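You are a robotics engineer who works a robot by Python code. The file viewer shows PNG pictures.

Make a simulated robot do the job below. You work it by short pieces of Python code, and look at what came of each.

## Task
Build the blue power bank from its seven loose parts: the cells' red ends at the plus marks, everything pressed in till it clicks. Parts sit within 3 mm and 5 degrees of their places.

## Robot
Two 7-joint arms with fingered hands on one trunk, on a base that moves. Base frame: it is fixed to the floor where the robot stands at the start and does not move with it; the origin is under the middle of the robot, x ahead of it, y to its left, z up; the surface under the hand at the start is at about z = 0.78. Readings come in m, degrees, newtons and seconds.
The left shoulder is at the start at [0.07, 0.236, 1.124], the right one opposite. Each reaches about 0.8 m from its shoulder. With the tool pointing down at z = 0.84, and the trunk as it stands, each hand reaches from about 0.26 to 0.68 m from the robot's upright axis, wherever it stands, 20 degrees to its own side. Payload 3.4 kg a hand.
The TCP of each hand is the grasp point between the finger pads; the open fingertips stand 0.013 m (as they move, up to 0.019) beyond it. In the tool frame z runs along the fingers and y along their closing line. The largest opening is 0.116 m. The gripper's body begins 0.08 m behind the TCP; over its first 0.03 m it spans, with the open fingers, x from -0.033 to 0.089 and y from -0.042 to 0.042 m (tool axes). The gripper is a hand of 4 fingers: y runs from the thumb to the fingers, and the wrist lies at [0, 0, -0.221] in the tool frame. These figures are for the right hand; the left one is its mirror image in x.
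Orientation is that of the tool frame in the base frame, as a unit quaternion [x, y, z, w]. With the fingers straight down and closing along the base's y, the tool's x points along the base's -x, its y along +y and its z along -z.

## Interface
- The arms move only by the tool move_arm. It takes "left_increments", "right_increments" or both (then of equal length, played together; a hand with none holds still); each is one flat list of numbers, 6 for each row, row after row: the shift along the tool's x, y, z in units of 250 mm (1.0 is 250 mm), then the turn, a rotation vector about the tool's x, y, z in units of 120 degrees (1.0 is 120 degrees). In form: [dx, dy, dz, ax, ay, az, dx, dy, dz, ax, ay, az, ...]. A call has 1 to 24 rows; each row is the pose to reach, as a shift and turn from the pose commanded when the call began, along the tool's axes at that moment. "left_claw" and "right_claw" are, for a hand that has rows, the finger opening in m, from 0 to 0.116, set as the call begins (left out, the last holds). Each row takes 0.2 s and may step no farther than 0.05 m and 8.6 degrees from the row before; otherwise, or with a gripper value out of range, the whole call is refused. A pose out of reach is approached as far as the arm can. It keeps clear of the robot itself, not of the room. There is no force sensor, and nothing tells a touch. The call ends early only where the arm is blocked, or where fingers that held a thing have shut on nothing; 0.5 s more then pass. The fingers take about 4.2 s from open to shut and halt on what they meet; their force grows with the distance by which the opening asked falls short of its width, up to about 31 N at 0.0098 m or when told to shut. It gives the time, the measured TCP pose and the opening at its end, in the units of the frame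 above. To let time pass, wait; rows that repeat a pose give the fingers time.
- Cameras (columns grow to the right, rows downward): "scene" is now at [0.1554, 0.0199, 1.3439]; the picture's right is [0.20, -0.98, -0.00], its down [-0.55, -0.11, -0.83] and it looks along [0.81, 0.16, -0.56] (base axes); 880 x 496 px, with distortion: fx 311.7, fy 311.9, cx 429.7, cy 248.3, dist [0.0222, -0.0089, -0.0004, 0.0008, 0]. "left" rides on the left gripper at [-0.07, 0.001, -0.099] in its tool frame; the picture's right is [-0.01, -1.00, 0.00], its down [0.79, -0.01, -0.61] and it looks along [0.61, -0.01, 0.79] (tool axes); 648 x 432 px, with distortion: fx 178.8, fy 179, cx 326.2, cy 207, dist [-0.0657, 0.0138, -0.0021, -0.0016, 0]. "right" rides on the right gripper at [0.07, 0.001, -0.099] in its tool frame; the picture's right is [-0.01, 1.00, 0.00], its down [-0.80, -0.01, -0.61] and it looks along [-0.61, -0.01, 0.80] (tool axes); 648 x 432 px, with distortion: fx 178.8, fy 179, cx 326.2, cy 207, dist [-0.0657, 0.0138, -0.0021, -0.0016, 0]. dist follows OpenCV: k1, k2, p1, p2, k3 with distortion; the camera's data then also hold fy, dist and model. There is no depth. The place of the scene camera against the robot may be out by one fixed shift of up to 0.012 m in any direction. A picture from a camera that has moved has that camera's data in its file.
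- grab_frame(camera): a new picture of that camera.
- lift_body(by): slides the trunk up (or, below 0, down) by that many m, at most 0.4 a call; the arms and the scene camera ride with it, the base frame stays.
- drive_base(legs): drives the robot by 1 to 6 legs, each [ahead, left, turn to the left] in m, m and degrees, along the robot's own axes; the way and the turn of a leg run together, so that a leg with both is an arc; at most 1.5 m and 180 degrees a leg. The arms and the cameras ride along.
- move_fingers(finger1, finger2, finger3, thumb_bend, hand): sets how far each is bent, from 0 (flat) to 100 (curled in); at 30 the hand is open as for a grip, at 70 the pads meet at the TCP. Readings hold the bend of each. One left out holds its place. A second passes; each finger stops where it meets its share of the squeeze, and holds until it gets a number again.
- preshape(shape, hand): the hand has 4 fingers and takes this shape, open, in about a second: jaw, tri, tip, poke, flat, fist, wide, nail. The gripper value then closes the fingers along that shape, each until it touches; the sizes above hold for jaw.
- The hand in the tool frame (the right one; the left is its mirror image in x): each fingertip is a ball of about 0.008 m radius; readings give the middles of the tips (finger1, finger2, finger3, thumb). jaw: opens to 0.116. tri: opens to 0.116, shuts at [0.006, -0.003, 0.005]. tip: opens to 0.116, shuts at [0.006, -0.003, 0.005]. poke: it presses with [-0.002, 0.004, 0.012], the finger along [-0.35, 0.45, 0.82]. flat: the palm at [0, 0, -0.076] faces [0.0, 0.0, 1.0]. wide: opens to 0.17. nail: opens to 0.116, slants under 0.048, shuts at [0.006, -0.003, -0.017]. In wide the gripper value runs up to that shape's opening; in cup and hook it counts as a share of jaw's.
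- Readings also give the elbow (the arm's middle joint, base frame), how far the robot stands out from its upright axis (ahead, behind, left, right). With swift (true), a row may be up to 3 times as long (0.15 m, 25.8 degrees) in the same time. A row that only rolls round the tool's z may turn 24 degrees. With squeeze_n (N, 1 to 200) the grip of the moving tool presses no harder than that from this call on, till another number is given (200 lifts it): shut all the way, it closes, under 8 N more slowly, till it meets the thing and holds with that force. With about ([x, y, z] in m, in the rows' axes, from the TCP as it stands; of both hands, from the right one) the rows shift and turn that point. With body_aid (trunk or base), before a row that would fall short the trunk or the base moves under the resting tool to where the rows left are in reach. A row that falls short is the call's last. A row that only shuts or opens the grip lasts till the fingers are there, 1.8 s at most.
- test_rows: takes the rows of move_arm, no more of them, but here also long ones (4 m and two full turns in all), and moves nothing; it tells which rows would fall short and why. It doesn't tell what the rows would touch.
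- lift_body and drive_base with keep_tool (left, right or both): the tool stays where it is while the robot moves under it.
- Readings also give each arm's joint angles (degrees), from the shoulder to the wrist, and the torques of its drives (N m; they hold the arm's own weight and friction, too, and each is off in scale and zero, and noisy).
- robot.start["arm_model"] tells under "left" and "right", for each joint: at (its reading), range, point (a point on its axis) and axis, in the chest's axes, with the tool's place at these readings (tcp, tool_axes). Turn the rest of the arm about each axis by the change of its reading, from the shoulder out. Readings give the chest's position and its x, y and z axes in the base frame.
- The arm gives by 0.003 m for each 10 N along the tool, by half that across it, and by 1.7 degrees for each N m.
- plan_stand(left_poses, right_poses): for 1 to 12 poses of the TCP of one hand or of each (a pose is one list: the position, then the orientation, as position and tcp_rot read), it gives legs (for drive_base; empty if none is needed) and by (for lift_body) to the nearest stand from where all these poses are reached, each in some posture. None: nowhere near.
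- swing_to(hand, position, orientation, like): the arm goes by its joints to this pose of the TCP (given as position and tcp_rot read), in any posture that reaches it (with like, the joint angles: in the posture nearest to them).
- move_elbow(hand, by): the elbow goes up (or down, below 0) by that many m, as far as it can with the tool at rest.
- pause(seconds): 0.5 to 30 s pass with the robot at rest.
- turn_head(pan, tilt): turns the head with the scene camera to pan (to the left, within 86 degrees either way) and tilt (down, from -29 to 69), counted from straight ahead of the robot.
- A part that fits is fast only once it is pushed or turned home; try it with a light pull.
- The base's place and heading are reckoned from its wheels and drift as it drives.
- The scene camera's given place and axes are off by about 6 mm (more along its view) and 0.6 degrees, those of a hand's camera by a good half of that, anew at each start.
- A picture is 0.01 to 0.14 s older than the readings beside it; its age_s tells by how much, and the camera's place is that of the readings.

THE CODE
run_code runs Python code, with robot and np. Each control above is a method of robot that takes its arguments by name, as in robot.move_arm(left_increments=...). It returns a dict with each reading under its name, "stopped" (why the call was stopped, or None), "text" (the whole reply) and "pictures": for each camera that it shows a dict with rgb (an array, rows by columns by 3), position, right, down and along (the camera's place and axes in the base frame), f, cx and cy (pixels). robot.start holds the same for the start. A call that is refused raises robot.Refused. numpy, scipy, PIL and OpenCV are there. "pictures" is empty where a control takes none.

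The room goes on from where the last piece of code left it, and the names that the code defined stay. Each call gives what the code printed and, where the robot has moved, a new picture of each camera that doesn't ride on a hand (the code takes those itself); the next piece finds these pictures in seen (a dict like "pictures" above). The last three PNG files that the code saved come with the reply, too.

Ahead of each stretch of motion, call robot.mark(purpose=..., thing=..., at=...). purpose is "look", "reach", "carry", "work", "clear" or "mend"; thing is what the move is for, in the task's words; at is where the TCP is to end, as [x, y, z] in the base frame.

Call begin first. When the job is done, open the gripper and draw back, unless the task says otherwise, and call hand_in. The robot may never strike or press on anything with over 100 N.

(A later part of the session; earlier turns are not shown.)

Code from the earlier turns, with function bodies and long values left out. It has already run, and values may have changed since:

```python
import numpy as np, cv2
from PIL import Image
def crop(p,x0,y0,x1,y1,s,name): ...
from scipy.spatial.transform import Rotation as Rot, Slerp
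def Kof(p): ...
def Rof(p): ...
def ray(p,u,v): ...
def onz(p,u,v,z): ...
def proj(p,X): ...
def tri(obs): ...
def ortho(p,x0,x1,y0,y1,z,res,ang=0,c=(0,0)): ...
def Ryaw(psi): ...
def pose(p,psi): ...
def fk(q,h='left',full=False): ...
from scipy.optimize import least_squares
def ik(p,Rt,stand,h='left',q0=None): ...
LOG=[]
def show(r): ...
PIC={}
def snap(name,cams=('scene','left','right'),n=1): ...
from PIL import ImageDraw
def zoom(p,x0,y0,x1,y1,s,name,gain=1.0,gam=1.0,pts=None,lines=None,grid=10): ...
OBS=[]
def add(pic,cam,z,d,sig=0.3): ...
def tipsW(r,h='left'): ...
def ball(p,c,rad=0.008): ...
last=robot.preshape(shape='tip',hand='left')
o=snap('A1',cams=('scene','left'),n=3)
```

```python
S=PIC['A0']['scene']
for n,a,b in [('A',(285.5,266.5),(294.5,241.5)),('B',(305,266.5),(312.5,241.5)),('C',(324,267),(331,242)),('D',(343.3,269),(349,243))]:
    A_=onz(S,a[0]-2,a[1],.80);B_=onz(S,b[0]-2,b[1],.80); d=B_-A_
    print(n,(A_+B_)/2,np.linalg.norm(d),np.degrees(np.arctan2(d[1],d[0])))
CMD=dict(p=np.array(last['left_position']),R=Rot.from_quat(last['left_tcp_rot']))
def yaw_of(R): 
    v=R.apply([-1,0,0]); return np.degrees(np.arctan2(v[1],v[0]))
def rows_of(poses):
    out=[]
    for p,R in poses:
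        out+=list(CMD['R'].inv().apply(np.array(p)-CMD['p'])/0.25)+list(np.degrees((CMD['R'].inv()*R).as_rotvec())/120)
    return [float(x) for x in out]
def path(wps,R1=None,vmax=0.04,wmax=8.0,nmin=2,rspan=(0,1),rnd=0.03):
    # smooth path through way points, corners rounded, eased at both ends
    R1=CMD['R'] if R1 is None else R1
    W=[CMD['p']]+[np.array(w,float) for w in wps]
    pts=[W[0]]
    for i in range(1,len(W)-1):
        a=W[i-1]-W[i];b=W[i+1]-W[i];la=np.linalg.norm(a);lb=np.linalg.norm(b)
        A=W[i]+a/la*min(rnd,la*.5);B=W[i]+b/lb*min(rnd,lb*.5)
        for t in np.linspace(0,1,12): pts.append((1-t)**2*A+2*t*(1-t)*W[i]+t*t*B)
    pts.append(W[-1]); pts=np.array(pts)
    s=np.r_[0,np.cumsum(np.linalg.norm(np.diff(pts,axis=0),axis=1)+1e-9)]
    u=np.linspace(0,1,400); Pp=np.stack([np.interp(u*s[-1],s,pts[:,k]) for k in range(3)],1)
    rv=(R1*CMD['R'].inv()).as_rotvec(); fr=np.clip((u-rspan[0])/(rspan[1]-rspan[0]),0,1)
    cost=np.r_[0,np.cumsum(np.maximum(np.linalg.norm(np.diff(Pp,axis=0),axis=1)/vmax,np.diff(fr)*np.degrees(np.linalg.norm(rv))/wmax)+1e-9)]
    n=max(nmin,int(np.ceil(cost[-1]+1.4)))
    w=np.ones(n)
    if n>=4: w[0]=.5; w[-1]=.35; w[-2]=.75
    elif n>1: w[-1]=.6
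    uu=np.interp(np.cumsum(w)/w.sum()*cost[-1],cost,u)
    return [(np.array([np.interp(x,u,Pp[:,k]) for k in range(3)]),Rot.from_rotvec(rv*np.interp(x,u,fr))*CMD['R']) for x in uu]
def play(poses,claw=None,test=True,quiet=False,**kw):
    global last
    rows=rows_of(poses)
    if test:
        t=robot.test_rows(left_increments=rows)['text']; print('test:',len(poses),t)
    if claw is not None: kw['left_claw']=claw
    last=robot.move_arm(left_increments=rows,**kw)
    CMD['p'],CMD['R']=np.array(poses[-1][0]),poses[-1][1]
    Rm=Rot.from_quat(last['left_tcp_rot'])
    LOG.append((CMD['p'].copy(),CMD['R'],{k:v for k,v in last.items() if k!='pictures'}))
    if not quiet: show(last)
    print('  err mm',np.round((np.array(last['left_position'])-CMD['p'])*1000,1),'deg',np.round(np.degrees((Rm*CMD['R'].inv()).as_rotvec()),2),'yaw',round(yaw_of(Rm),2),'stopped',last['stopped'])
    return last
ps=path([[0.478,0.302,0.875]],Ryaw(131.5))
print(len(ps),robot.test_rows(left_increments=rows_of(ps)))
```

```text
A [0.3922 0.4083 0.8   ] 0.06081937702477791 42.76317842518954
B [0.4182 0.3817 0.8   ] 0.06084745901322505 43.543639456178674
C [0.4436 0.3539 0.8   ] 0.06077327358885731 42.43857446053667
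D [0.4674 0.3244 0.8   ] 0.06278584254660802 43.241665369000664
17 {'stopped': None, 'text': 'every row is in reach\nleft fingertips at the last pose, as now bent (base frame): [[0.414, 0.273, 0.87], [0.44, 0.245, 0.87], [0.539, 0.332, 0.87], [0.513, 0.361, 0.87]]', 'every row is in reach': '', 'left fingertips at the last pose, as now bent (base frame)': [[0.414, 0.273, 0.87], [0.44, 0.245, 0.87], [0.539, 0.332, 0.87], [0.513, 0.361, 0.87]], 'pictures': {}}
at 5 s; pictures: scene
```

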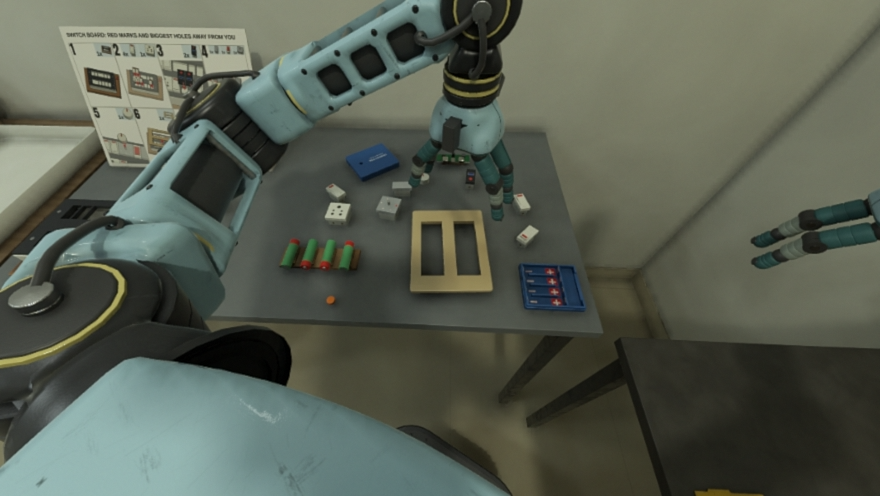

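```python
robot.mark(purpose='reach',thing='first cell',at=[0.480,0.310,0.812])
play(path([[0.480,0.310,0.875]],Ryaw(132.5)),claw=0.088,test=False)
o=snap('D0',cams=('scene','left'),n=4)
zoom(o['left'],0,0,648,432,2,'b.png',1.1,.9,lines=[ball(o['left'],c) for c in tipsW(o['r'])],grid=50)
print(last['chest position'],last['left_elbow'])
```

```text
t 9.2 stopped None pos [0.4789, 0.3104, 0.8752] rot [0.914, -0.406, -0.003, 0.001] w 0.0883
  q [66.4, 90.7, -72.2, 127.9, -93.3, 85.5, 65.2] tq [4.98, 4.04, 5.8, 0.31, -0.02, -0.02, -0.03]
  tips [[-0.0186, 0.0519, 0.0051], [0.0197, 0.0516, 0.0051], [0.0192, -0.0517, 0.005], [-0.0189, -0.052, 0.0046]] bend [40.0, 40.0, 40.0, 39.0]
  err mm [-1.1  0.4  0.2] deg [ 0.03  0.36 -0.4 ] yaw 132.1 stopped None
[0.2253, -0.1163, 1.125] [0.1857, 0.4021, 1.1231]
at 9 s; pictures: scene, b.png
```

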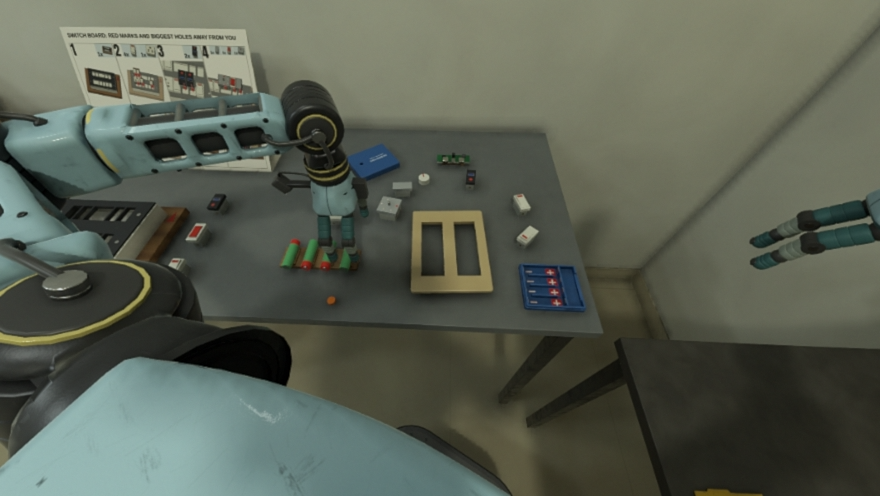

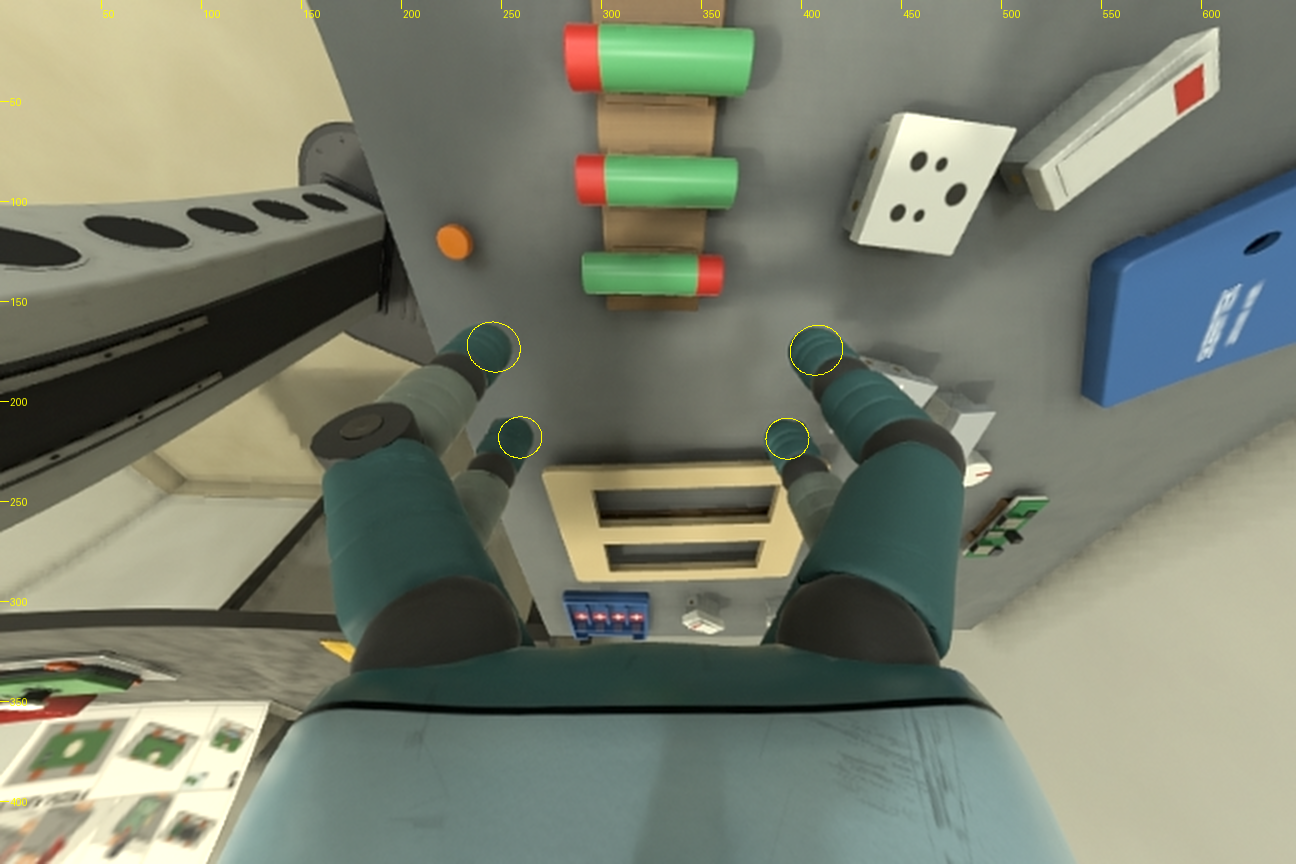

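```python
def blob(p,u,v,r,kind):
    a=p['rgb'].astype(float); s=6
    x0=int(round(u-r));y0=int(round(v-r));x1=int(round(u+r))+1;y1=int(round(v+r))+1
    w=cv2.resize(a[y0:y1,x0:x1],None,fx=s,fy=s,interpolation=cv2.INTER_CUBIC)
    Y=w@[.3,.59,.11]
    g={'dark':-Y,'bright':Y,'red':w[...,0]-w[...,1],'orange':w[...,0]-w[...,2]}[kind]
    cy,cx=int((v-y0+.5)*s),int((u-x0+.5)*s)
    k=int(1.5*s); sub=g[max(cy-k,0):cy+k,max(cx-k,0):cx+k]; iy,ix=np.unravel_index(sub.argmax(),sub.shape); iy+=max(cy-k,0); ix+=max(cx-k,0)
    bg=np.median(np.r_[g[0],g[-1],g[:,0],g[:,-1]]); m=(g>(bg+g[iy,ix])/2).astype(np.uint8)
    n,lab=cv2.connectedComponents(m); ys,xs=np.nonzero(lab==lab[iy,ix])
    return (xs.mean()+.5)/s+x0-.5,(ys.mean()+.5)/s+y0-.5,len(xs)/s/s
def addb(pic,cam,d,r,kind,sig=.2):
    for k,(u,v) in d.items():
        U,V,A=blob(PIC[pic][cam],u,v,r,kind); print(pic,cam,k,round(U,2),round(V,2),round(A,1))
        add(pic,cam,(.5,.5,1),{k:(U,V)},sig)
addb('D0','left',dict(sE=(478,97),sL=(459.5,80),sl=(470.5,82),sR=(449,106),sr=(459.5,107.5)),8,'dark')
addb('A0','left',dict(sE=(143.5,127),sL=(151,138.5),sl=(145.5,135),sR=(158.5,132.5),sr=(152.5,129)),4,'dark')
addb('D0','left',dict(red1=(594.5,44.5)),16,'red',.4);addb('A0','left',dict(red1=(85.5,96.5)),8,'red',.4)
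addb('D0','left',dict(lh=(631,121)),13,'dark',.5)
zoom(PIC['D0']['left'],262,222,412,326,9,'a.png',1.2,.8)
zoom(PIC['A0']['left'],210,10,390,185,6,'b.png',1.1,.9)
zoom(PIC['A0']['scene'],315,175,500,305,8,'c.png',1.2,.9)
```

```text
D0 left sE 477.45 96.76 87.1
D0 left sL 458.95 80.18 60.6
D0 left sl 470.3 81.78 28.2
D0 left sR 448.48 105.95 48.4
D0 left sr 459.04 107.37 22.5
A0 left sE 142.97 126.53 16.8
A0 left sL 151.24 141.05 9.3
A0 left sl 145.96 135.72 4.7
A0 left sR 157.95 135.32 11.4
A0 left sr 153.2 130.98 5.4
D0 left red1 594.45 44.45 227.6
A0 left red1 84.99 96.67 38.7
D0 left lh 630.61 120.99 90.9
at 9 s; pictures: a.png, b.png, c.png
```

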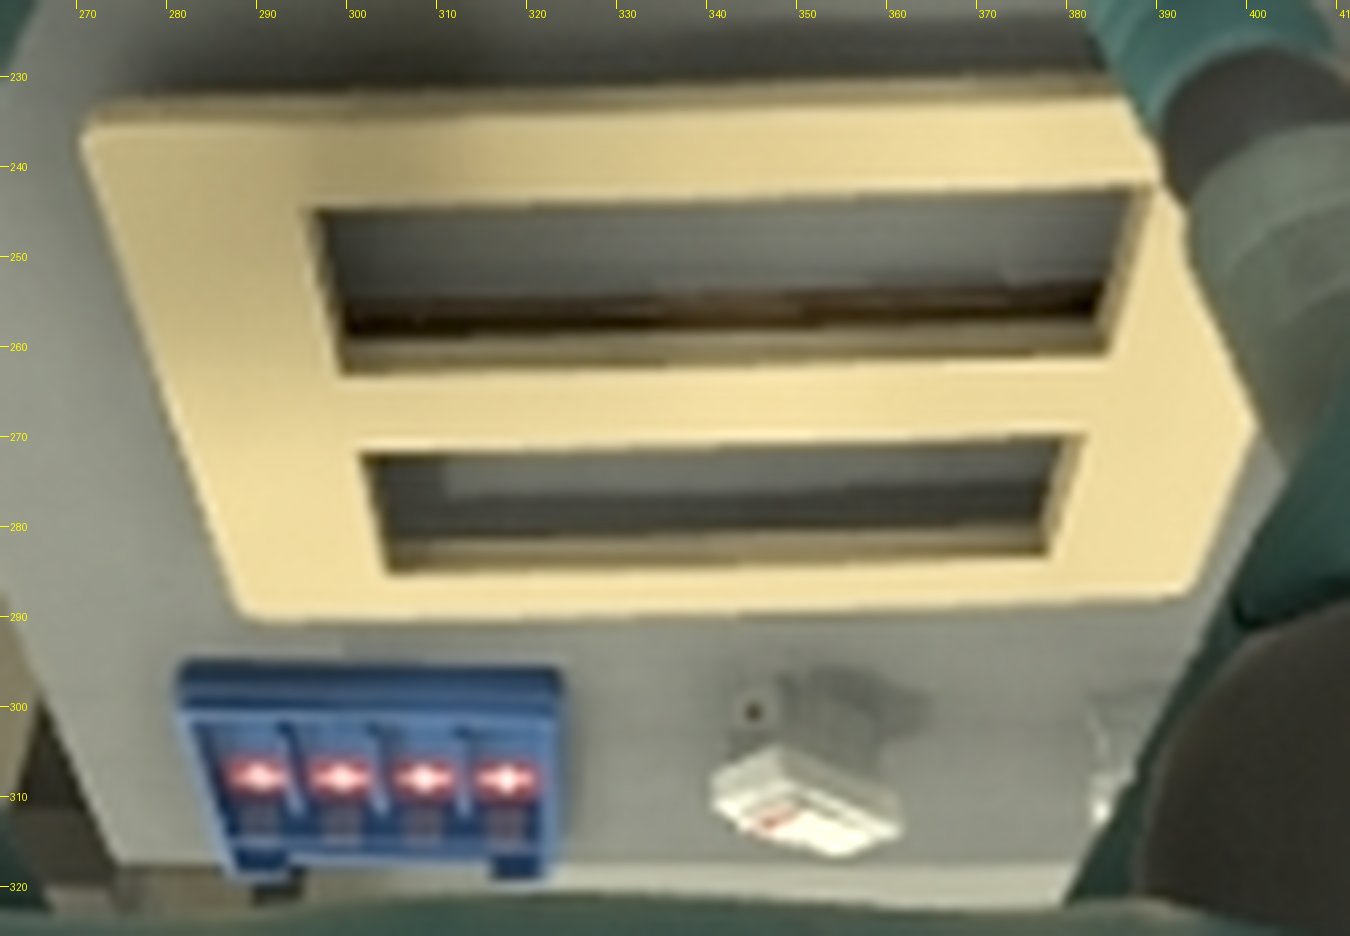

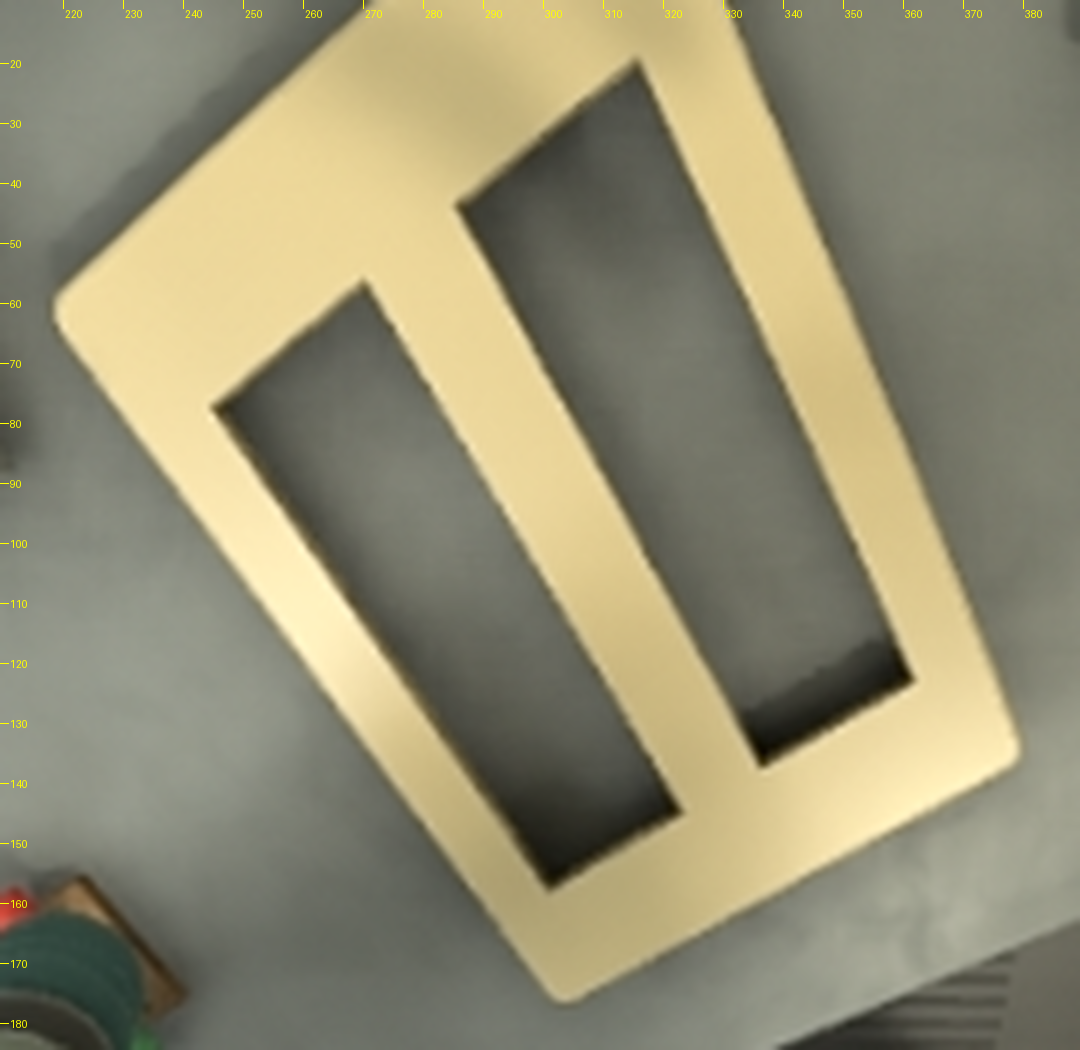

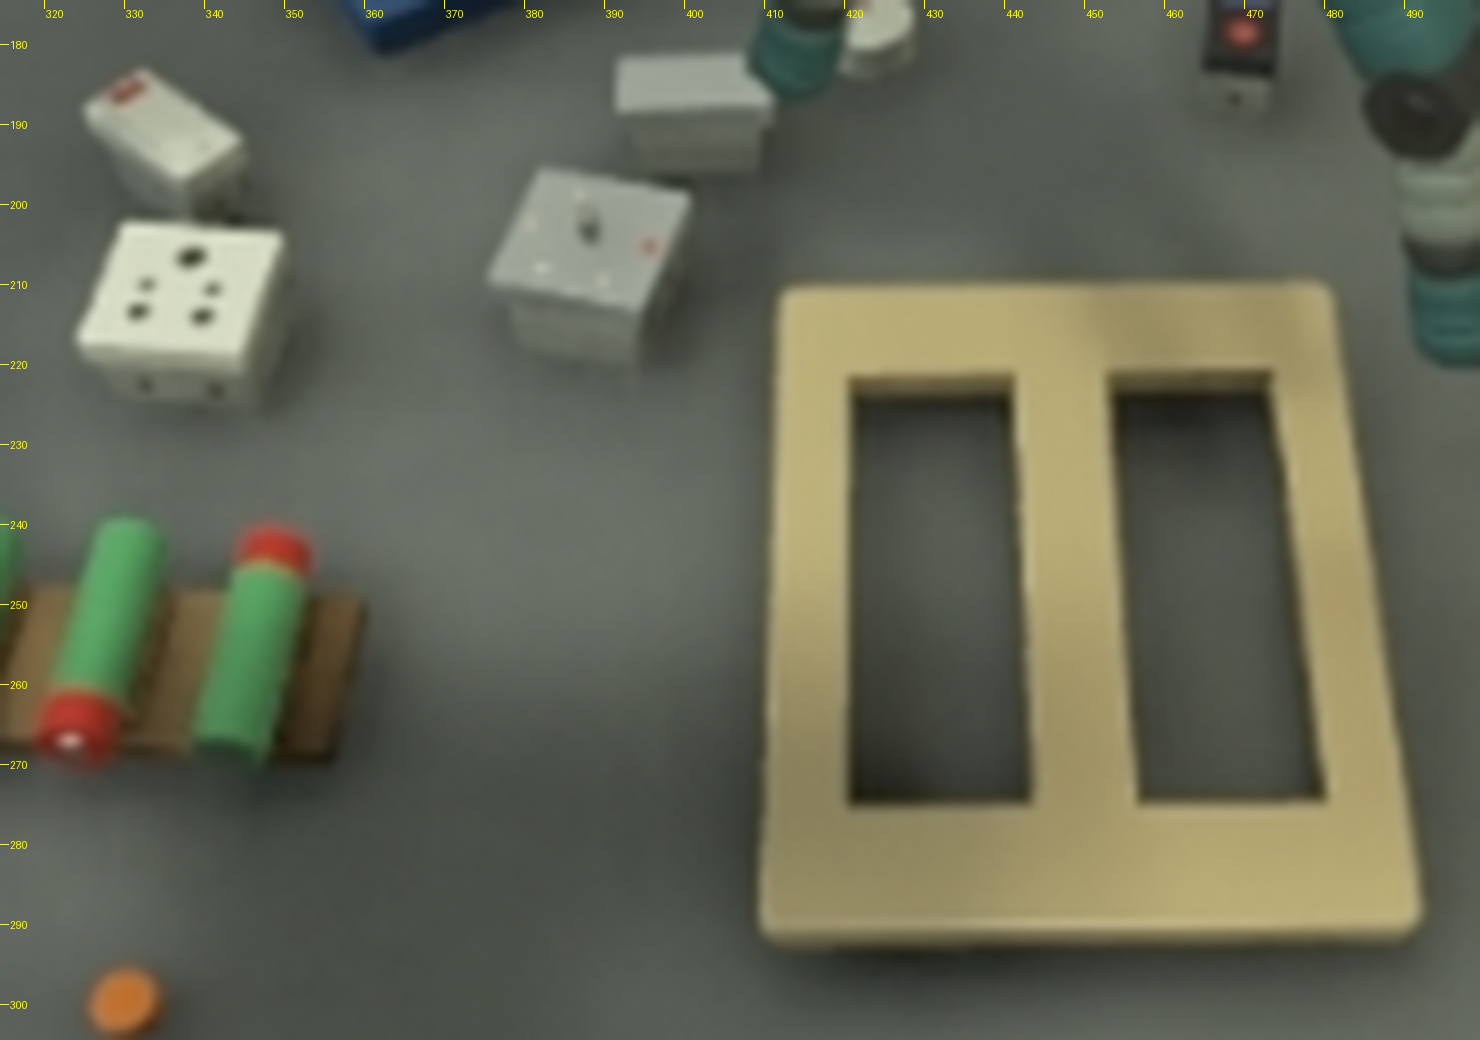

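```python
add('A0','scene',(315,175,8),dict(w1fl=(848,375),w1fr=(1016,372),w1nr=(1034,803),w1nl=(847,805),w2fl=(1106,371),w2fr=(1273,368),w2nr=(1328,801),w2nl=(1138,803)),.3)
add('A0','scene',(315,175,8),dict(sE=(191,257),sL=(138,311),sl=(147,285),sR=(202,316),sr=(212,289),red1=(127,92)),.2)
add('A0','scene',(338,135,10),dict(lh=(229,287)),.3)
add('A0','left',(210,10,6),dict(w1fl=(211,407),w1fr=(365,278),w1nr=(684,813),w1nl=(549,892),w2fl=(454,205),w2fr=(639,56),w2nr=(916,682),w2nl=(761,769)),.3)
add('D0','left',(262,222,9),dict(w1nl=(302,208),w1fl=(1158,184),w1fr=(1110,356),w1nr=(340,377),w2nl=(358,453),w2fl=(1088,433),w2fr=(1051,556),w2nr=(386,575),p4=(259,775),p3=(341,777),p2=(424,778),p1=(506,779)),.3)
CAL={c:np.zeros(6) for c in ['scene','left','right']}; DP={}; PT={}
def adj(p,d):
    Rm=Rof(p); q=dict(p); q['position']=p['position']+Rm@d[:3]; M=Rm@Rot.from_rotvec(d[3:]).as_matrix()
    q['right'],q['down'],q['along']=M[:,0],M[:,1],M[:,2]; return q
def cam(pic,c,own=True): return adj(PIC[pic][c],CAL[c]+(DP.get((pic,c),0) if own else 0))
def BA(obs=None,verbose=True):
    obs=OBS if obs is None else obs
    from collections import Counter
    cnt=Counter(o[2] for o in obs); obs=[o for o in obs if cnt[o[2]]>1]
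    names=sorted(set(o[2] for o in obs)); views=sorted(set(o[:2] for o in obs)); cs=list(CAL)
    X0=[tri([(cam(o[0],o[1]),o[3],o[4]) for o in obs if o[2]==k])[0] for k in names]
    x0=np.r_[np.concatenate([CAL[c] for c in cs]),np.zeros(6*len(views)),np.ravel(X0)]
    pri=dict(scene=np.r_[[.009]*3,[np.radians(.6)]*3],left=np.r_[.003,.003,.004,[np.radians(.4)]*3],right=np.r_[.003,.003,.004,[np.radians(.4)]*3])
    pv=np.r_[[.0003]*3,[np.radians(.1)]*3]
    G={v:(np.array([names.index(o[2]) for o in obs if o[:2]==v]),np.array([o[3:6] for o in obs if o[:2]==v])) for v in views}
    def f(x,rep=False):
        X=x[18+6*len(views):].reshape(-1,3); r=[x[6*i:6*i+6]/pri[c] for i,c in enumerate(cs)]
        for j,v in enumerate(views):
            d=x[18+6*j:24+6*j]; i=cs.index(v[1]); r.append(d/pv)
            e=proj(adj(PIC[v[0]][v[1]],x[6*i:6*i+6]+d),X[G[v][0]])-G[v][1][:,:2]
            r.append((e/G[v][1][:,2:3]).ravel())
            if rep: print(v,len(e),'rms',round(np.sqrt((e**2).mean()),2),'worst',names[G[v][0][np.abs(e).max(1).argmax()]],round(np.abs(e).max(),2),'d',np.round(d[:3]*1000,2),np.round(np.degrees(d[3:]),2))
        return np.concatenate(r)
    s=least_squares(f,x0,x_scale=1e-3,loss='soft_l1',f_scale=2.5); x=s.x
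    sd=np.sqrt(np.diag(np.linalg.inv(s.jac.T@s.jac)))
    for i,c in enumerate(cs):
        CAL[c]=x[6*i:6*i+6]; print(c,np.round(CAL[c][:3]*1000,2),np.round(np.degrees(CAL[c][3:]),2),'sd',np.round(sd[6*i:6*i+3]*1000,2),np.round(np.degrees(sd[6*i+3:6*i+6]),2))
    for j,v in enumerate(views): DP[v]=x[18+6*j:24+6*j]
    PT.update(zip(names,x[18+6*len(views):].reshape(-1,3)))
    if verbose: f(x,True)
BA()
for k,v in PT.items(): print(k,v)
zoom(cam('D0','left'),205,0,445,240,5,'a.png',1.2,.8,lines=[ball(cam('D0','left'),c) for c in tipsW(PIC['D0']['r'])])
```

```text
scene [-7.36  3.32 -5.28] [0.21 0.2  0.18] sd [2.71 2.96 2.95] [0.24 0.25 0.24]
left [ 1.48 -1.03  2.28] [-0.42  0.25  0.09] sd [1.09 1.82 2.28] [0.16 0.18 0.22]
right [-4.86  3.27  1.02] [-0.06 -0.22 -0.06] sd [2.83 2.49 2.8 ] [0.33 0.32 0.28]
('A0', 'left') 28 rms 0.22 worst dn 1.0 d [-0.01 -0.12  0.2 ] [ 0.04  0.04 -0.01]
('A0', 'right') 14 rms 0.24 worst df 0.66 d [-0.04  0.03  0.01] [-0.   -0.01 -0.  ]
('A0', 'scene') 29 rms 0.18 worst df 0.66 d [-0.01  0.   -0.01] [0.01 0.01 0.  ]
('D0', 'left') 19 rms 0.11 worst w2fl 0.26 d [ 0.02  0.11 -0.19] [-0.06 -0.02  0.02]
df [0.744  0.0109 0.7963]
dn [ 0.6774 -0.0471  0.7963]
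fl [0.697  0.0645 0.7937]
fr [ 0.7644 -0.0117  0.7938]
lh [0.6658 0.5334 0.7984]
m1 [0.6988 0.046  0.7844]
m2 [0.6821 0.0314 0.7845]
m3 [0.6655 0.0167 0.7845]
m4 [0.6487 0.0019 0.7845]
nl [0.6302 0.0067 0.7922]
nr [ 0.6977 -0.0702  0.794 ]
p1 [0.7269 0.0147 0.7847]
p2 [ 0.71   -0.0001  0.7847]
p3 [ 0.6934 -0.0147  0.7847]
p4 [ 0.6769 -0.0295  0.7846]
red1 [0.555  0.4995 0.815 ]
sE [0.53   0.436  0.8118]
sL [0.5082 0.43   0.8117]
sR [0.5201 0.4167 0.8103]
sl [0.5156 0.4359 0.8119]
sr [0.5266 0.4219 0.8118]
w1fl [0.6317 0.2822 0.8017]
w1fr [0.664  0.2499 0.8018]
w1nl [0.5352 0.1856 0.8017]
w1nr [0.5672 0.1536 0.8018]
w2fl [0.6811 0.2328 0.8017]
w2fr [0.7135 0.2005 0.8012]
w2nl [0.5845 0.1363 0.8016]
w2nr [0.6166 0.1039 0.8015]
at 9 s; pictures: a.png
```

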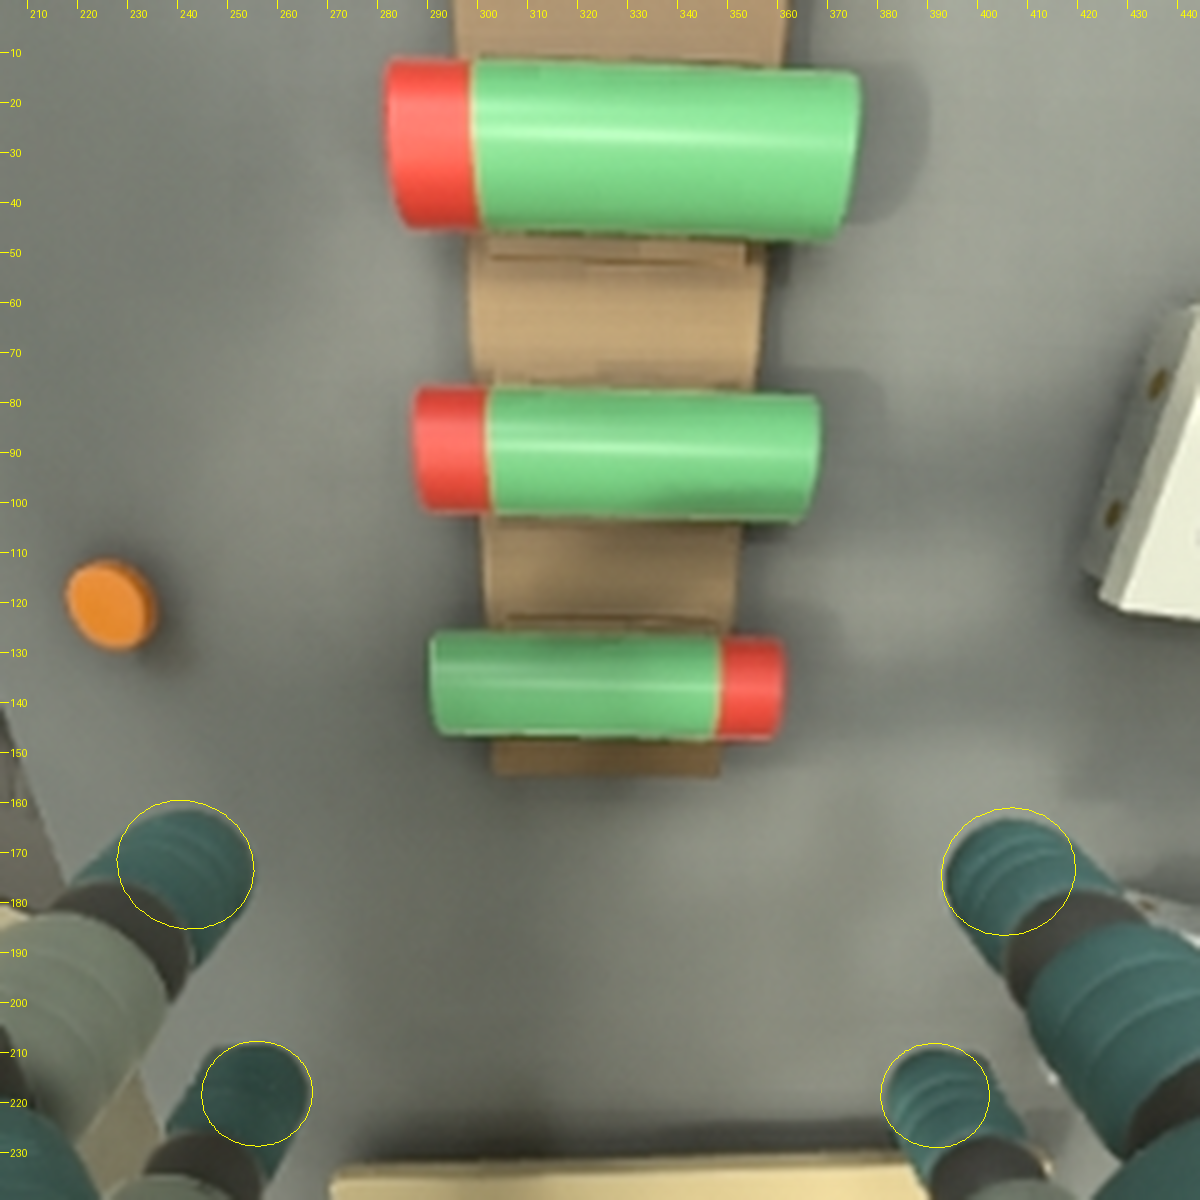

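```python
from scipy.spatial import ConvexHull
from scipy.ndimage import map_coordinates, gaussian_filter1d
def dirv(a): a=np.radians(a); return np.array([np.cos(a),np.sin(a),0.])
Z=np.array([0,0,1.])
def cylpts(x,n=40):
    c=np.array(x[:3]); a=dirv(x[3])*np.cos(np.radians(x[4]))+Z*np.sin(np.radians(x[4])); b=dirv(x[3]+90); e=np.cross(a,b)
    t=np.linspace(0,2*np.pi,n+1)[:,None]; ring=x[6]*(np.cos(t)*b+np.sin(t)*e)
    return [c+a*x[5]/2+ring,c-a*x[5]/2+ring]
def edges_near(p,uv,rng=3,step=2.0,ok=None):
    h=ConvexHull(uv); V=uv[h.vertices]; V=np.r_[V,V[:1]]; s=np.r_[0,np.cumsum(np.linalg.norm(np.diff(V,axis=0),axis=1))]
    a=p['rgb'].astype(float); out=[]; t=np.arange(-rng-2,rng+2.01,.2)
    for q in np.arange(0,s[-1],step):
        i=np.searchsorted(s,q,'right')-1; d=(V[i+1]-V[i])/(s[i+1]-s[i]); P_=V[i]+d*(q-s[i]); n=np.array([d[1],-d[0]])
        L_=P_+t[:,None]*n
        if L_.min()<1 or L_[:,0].max()>a.shape[1]-2 or L_[:,1].max()>a.shape[0]-2: continue
        col=np.stack([map_coordinates(a[...,k],[L_[:,1],L_[:,0]],order=1) for k in range(3)],1)
        g=np.linalg.norm(gaussian_filter1d(col,3,axis=0,order=1),axis=1); g[:10]=0; g[-10:]=0; j=g.argmax()
        if g[j]<1.2 or j<=10 or j>=len(t)-11: continue
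        if ok is not None and not (ok(col[j-9]) and not ok(col[j+9])): continue
        out.append(L_[j])
    return np.array(out).reshape(-1,2)
cellcol=lambda c:(c[1]>1.25*c[0] and c[1]>1.2*c[2]) or (c[0]>1.7*c[1] and c[0]>90)
def sdist(uv,E):
    eq=ConvexHull(uv).equations; return (E@eq[:,:2].T+eq[:,2]).max(1)
def fitshape(fn,x0,sig,views,ok=None,rngs=(6,3,2),w=None):
    x0=np.array(x0,float); sig=np.array(sig,float); x=x0.copy(); w=w or [1]*len(views)
    for rng in rngs:
        Es=[edges_near(p,proj(p,np.concatenate(fn(x))),rng if p['f']<200 else min(rng,3),ok=ok,step=1.5) for p in views]
        def f(y): 
            X=np.concatenate(fn(x0+y*sig)); return np.concatenate([y]+[sdist(proj(p,X),E)/.7*k for p,E,k in zip(views,Es,w) if len(E)])
        s=least_squares(f,(x-x0)/sig,loss='soft_l1',diff_step=None); x=x0+s.x*sig
    X=np.concatenate(fn(x)); info=[(len(E),round(float(np.median(np.abs(sdist(proj(p,X),E)))),2)) for p,E in zip(views,Es) if len(E)]
    return x,info
CELL={}
for n,c in dict(B=(.418,.382),C=(.4436,.354),D=(.468,.325)).items():
    x,i=fitshape(cylpts,[*c,.797,42,0,.065,.009],[.01,.01,.01,5,.01,.005,.001],[cam('D0','left'),cam('A0','scene')],cellcol,w=[1,.5]); CELL[n]=x; print(n,x,i)
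    x,i=fitshape(cylpts,[*x[:5],.065,.009],[.01,.01,.01,5,.01,.00001,.001],[cam('D0','left')],cellcol); print(n,x,i)
zoom(cam('D0','left'),260,0,400,160,7,'a.png',1.,.9,lines=sum([cylpts(x) for x in CELL.values()],[]))
zoom(cam('A0','scene'),270,228,372,280,12,'b.png',1.3,.8,lines=sum([cylpts(x) for x in CELL.values()],[]))
```

```text
B [ 0.4167  0.383   0.8023 41.6566  0.      0.062   0.0088] [(157, 0.22), (40, 0.28)]
B [ 0.4159  0.384   0.794  41.6573  0.0001  0.065   0.0092] [(156, 0.2)]
C [ 0.4414  0.3552  0.8019 41.7517  0.      0.0621  0.009 ] [(134, 0.19), (39, 0.58)]
C [ 0.4418  0.3548  0.7939 41.7827  0.0001  0.065   0.0094] [(134, 0.2)]
D [ 0.4658  0.3263  0.7996 41.4601 -0.      0.063   0.0091] [(112, 0.14), (43, 0.2)]
D [ 0.4668  0.3252  0.7941 41.4739 -0.      0.065   0.0094] [(112, 0.19)]
at 9 s; pictures: a.png, b.png
```

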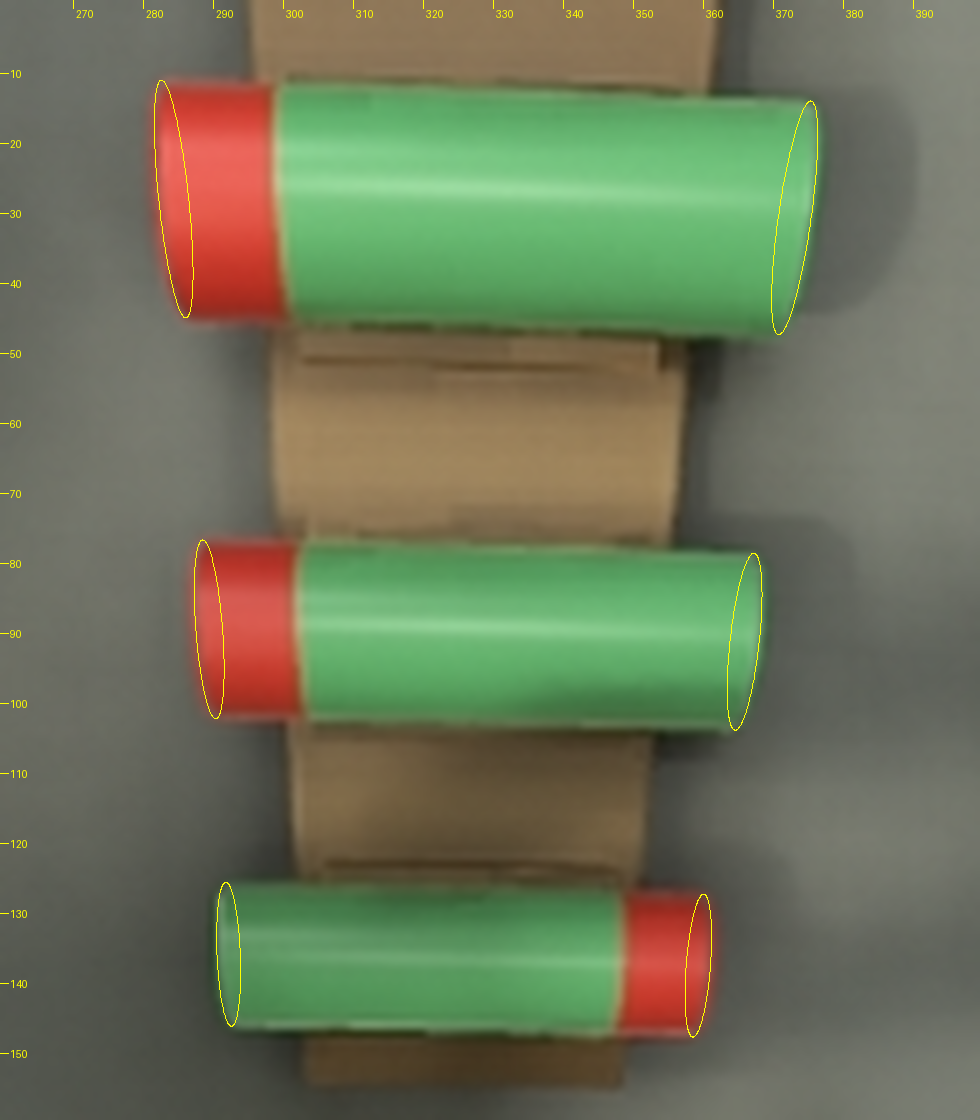

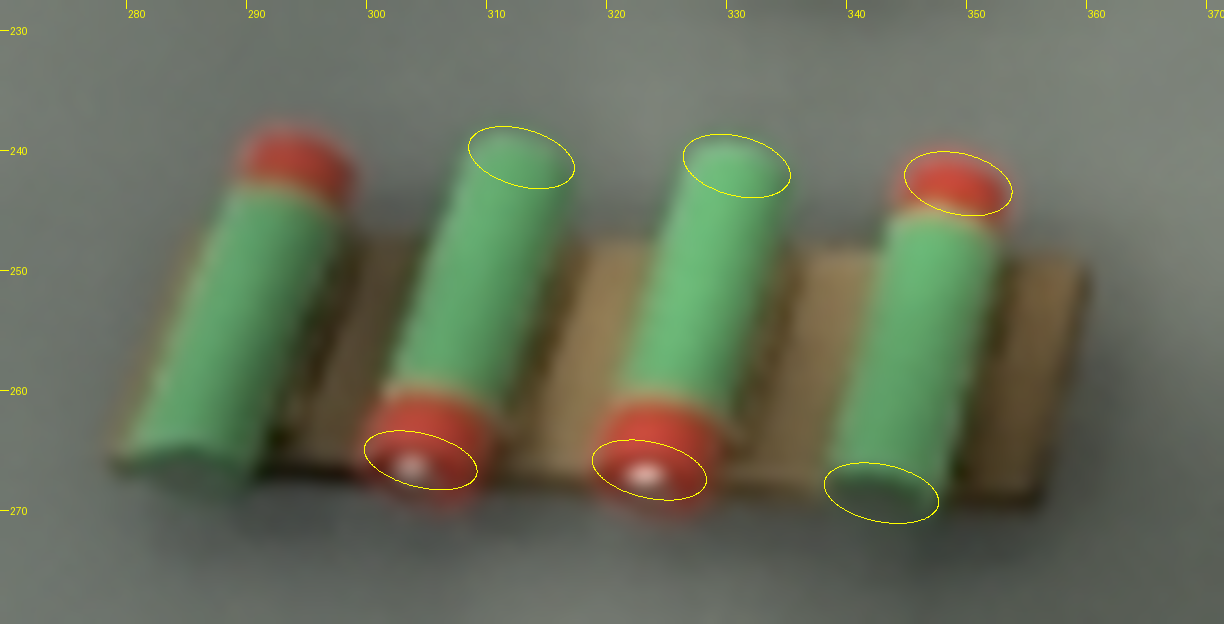

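```python
def meas(): return np.array(last['left_position']),Rot.from_quat(last['left_tcp_rot'])
def rebase():
    # take the measured pose as the origin of the next increments
    CMD['p'],CMD['R']=meas()
PAIR=np.array([-0.0188,0,0.005])
def tcp_for(pt,R,off=PAIR): return np.array(pt)-R.apply(off)
rebase()
Rg=Ryaw(131.6); g=tcp_for([0.4663,0.3257,0.800],Rg); print(g)
play(path([g],Rg,vmax=0.025),test=False)
o=snap('D1',cams=('scene','left'),n=4)
for n in 'CD':
    x,i=fitshape(cylpts,[*CELL[n][:2],.797,41.6,0,.064,.0092],[.01,.01,.01,5,.01,.005,.001],[cam('D0','left'),cam('D1','left')],cellcol); CELL[n]=x; print(n,x,i)
print(tipsW(last))
p=cam('D1','left')
zoom(p,0,0,648,432,2,'a.png',1.1,.9,lines=[ball(p,c) for c in tipsW(last)]+cylpts(CELL['D']),grid=50)
zoom(cam('D1','scene'),270,190,400,310,9,'b.png',1.3,.8)
```

```text
[0.4788 0.3116 0.805 ]
t 11.0 stopped None pos [0.4789, 0.3118, 0.8041] rot [0.914, -0.405, 0.003, 0.0] w 0.0884
  q [58.7, 88.1, -77.8, 124.6, -102.1, 74.6, 65.9] tq [6.29, 5.06, 5.85, 1.23, -0.01, 0.13, -0.04]
  tips [[-0.0186, 0.0519, 0.0051], [0.0197, 0.0516, 0.0051], [0.0192, -0.0517, 0.005], [-0.0189, -0.052, 0.0046]] bend [40.0, 40.0, 40.0, 39.0]
  err mm [ 0.1  0.2 -0.9] deg [-0.14 -0.31  0.6 ] yaw 132.2 stopped None
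C [ 0.4418  0.3552  0.7938 41.8767  0.0005  0.0658  0.0095] [(133, 0.38), (223, 0.22)]
D [ 0.4667  0.3259  0.7962 41.7645 -0.      0.0643  0.0094] [(114, 0.21), (174, 0.19)]
[[0.428  0.2907 0.7988]
 [0.4539 0.2625 0.799 ]
 [0.5301 0.3323 0.7993]
 [0.5047 0.3607 0.7995]]
at 11 s; pictures: scene, a.png, b.png
```

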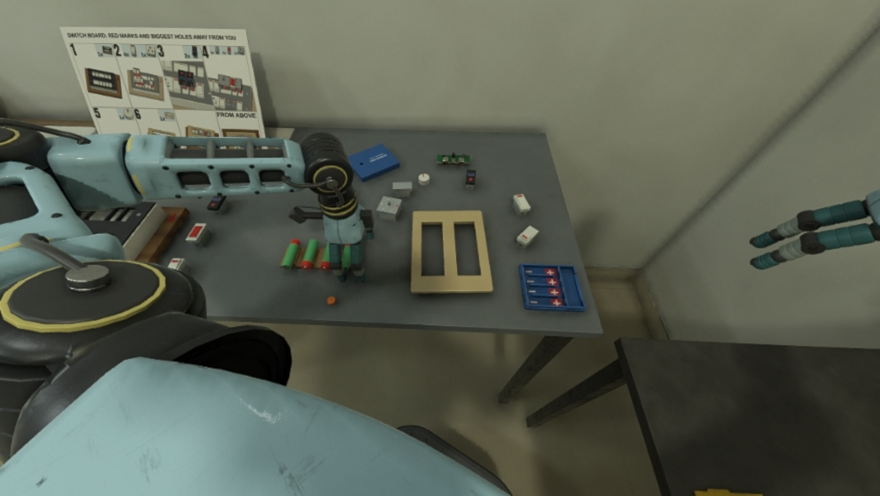

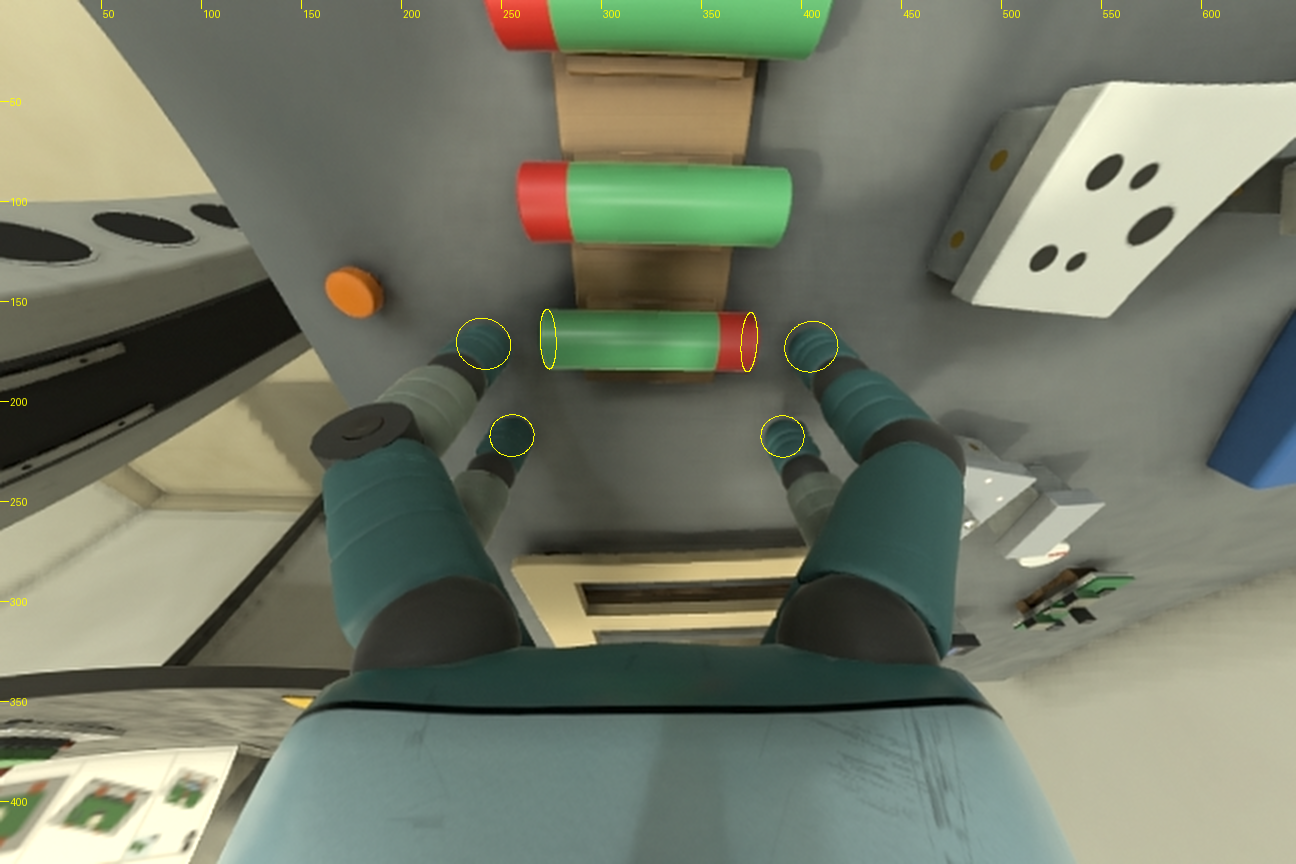

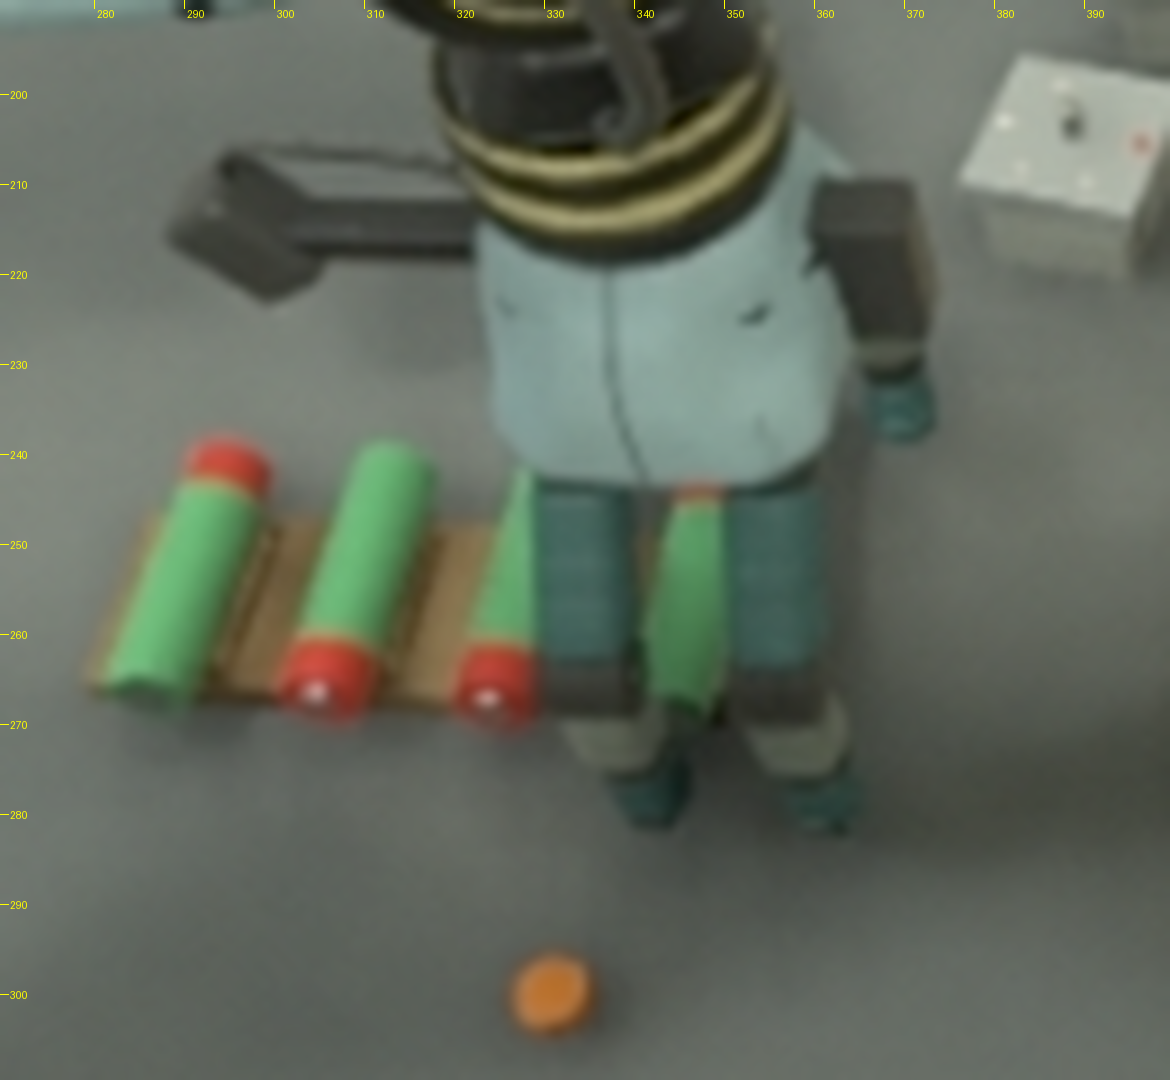

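```python
last=robot.move_fingers(finger1=54,thumb_bend=54,hand='left'); show(last)
o=snap('D2',cams=('left',),n=3)
p=cam('D2','left')
x,i=fitshape(cylpts,[*CELL['D'][:5],.0648,.0093],[.01,.01,.01,5,.01,.00001,.001],[p],cellcol); print(x,i)
zoom(p,220,110,430,250,6,'a.png',1.2,.8,lines=[ball(p,c) for c in tipsW(last)]+cylpts(x))
```

```text
t 12.4 stopped None pos [0.4789, 0.3117, 0.8045] rot [0.914, -0.405, 0.003, -0.001] w 0.0602
  q [58.7, 88.1, -77.7, 124.7, -102.0, 74.7, 65.9] tq [5.75, 4.5, 5.84, 0.96, 0.0, 0.07, -0.08]
  tips [[-0.019, 0.049, 0.0052], [0.0197, 0.0516, 0.0051], [0.0192, -0.0517, 0.005], [-0.019, -0.0261, 0.0039]] bend [42.0, 40.0, 40.0, 57.0]
[ 0.4639  0.3238  0.7979 40.6763 -0.      0.0648  0.0094] [(119, 0.19)]
at 13 s; pictures: scene, a.png
```

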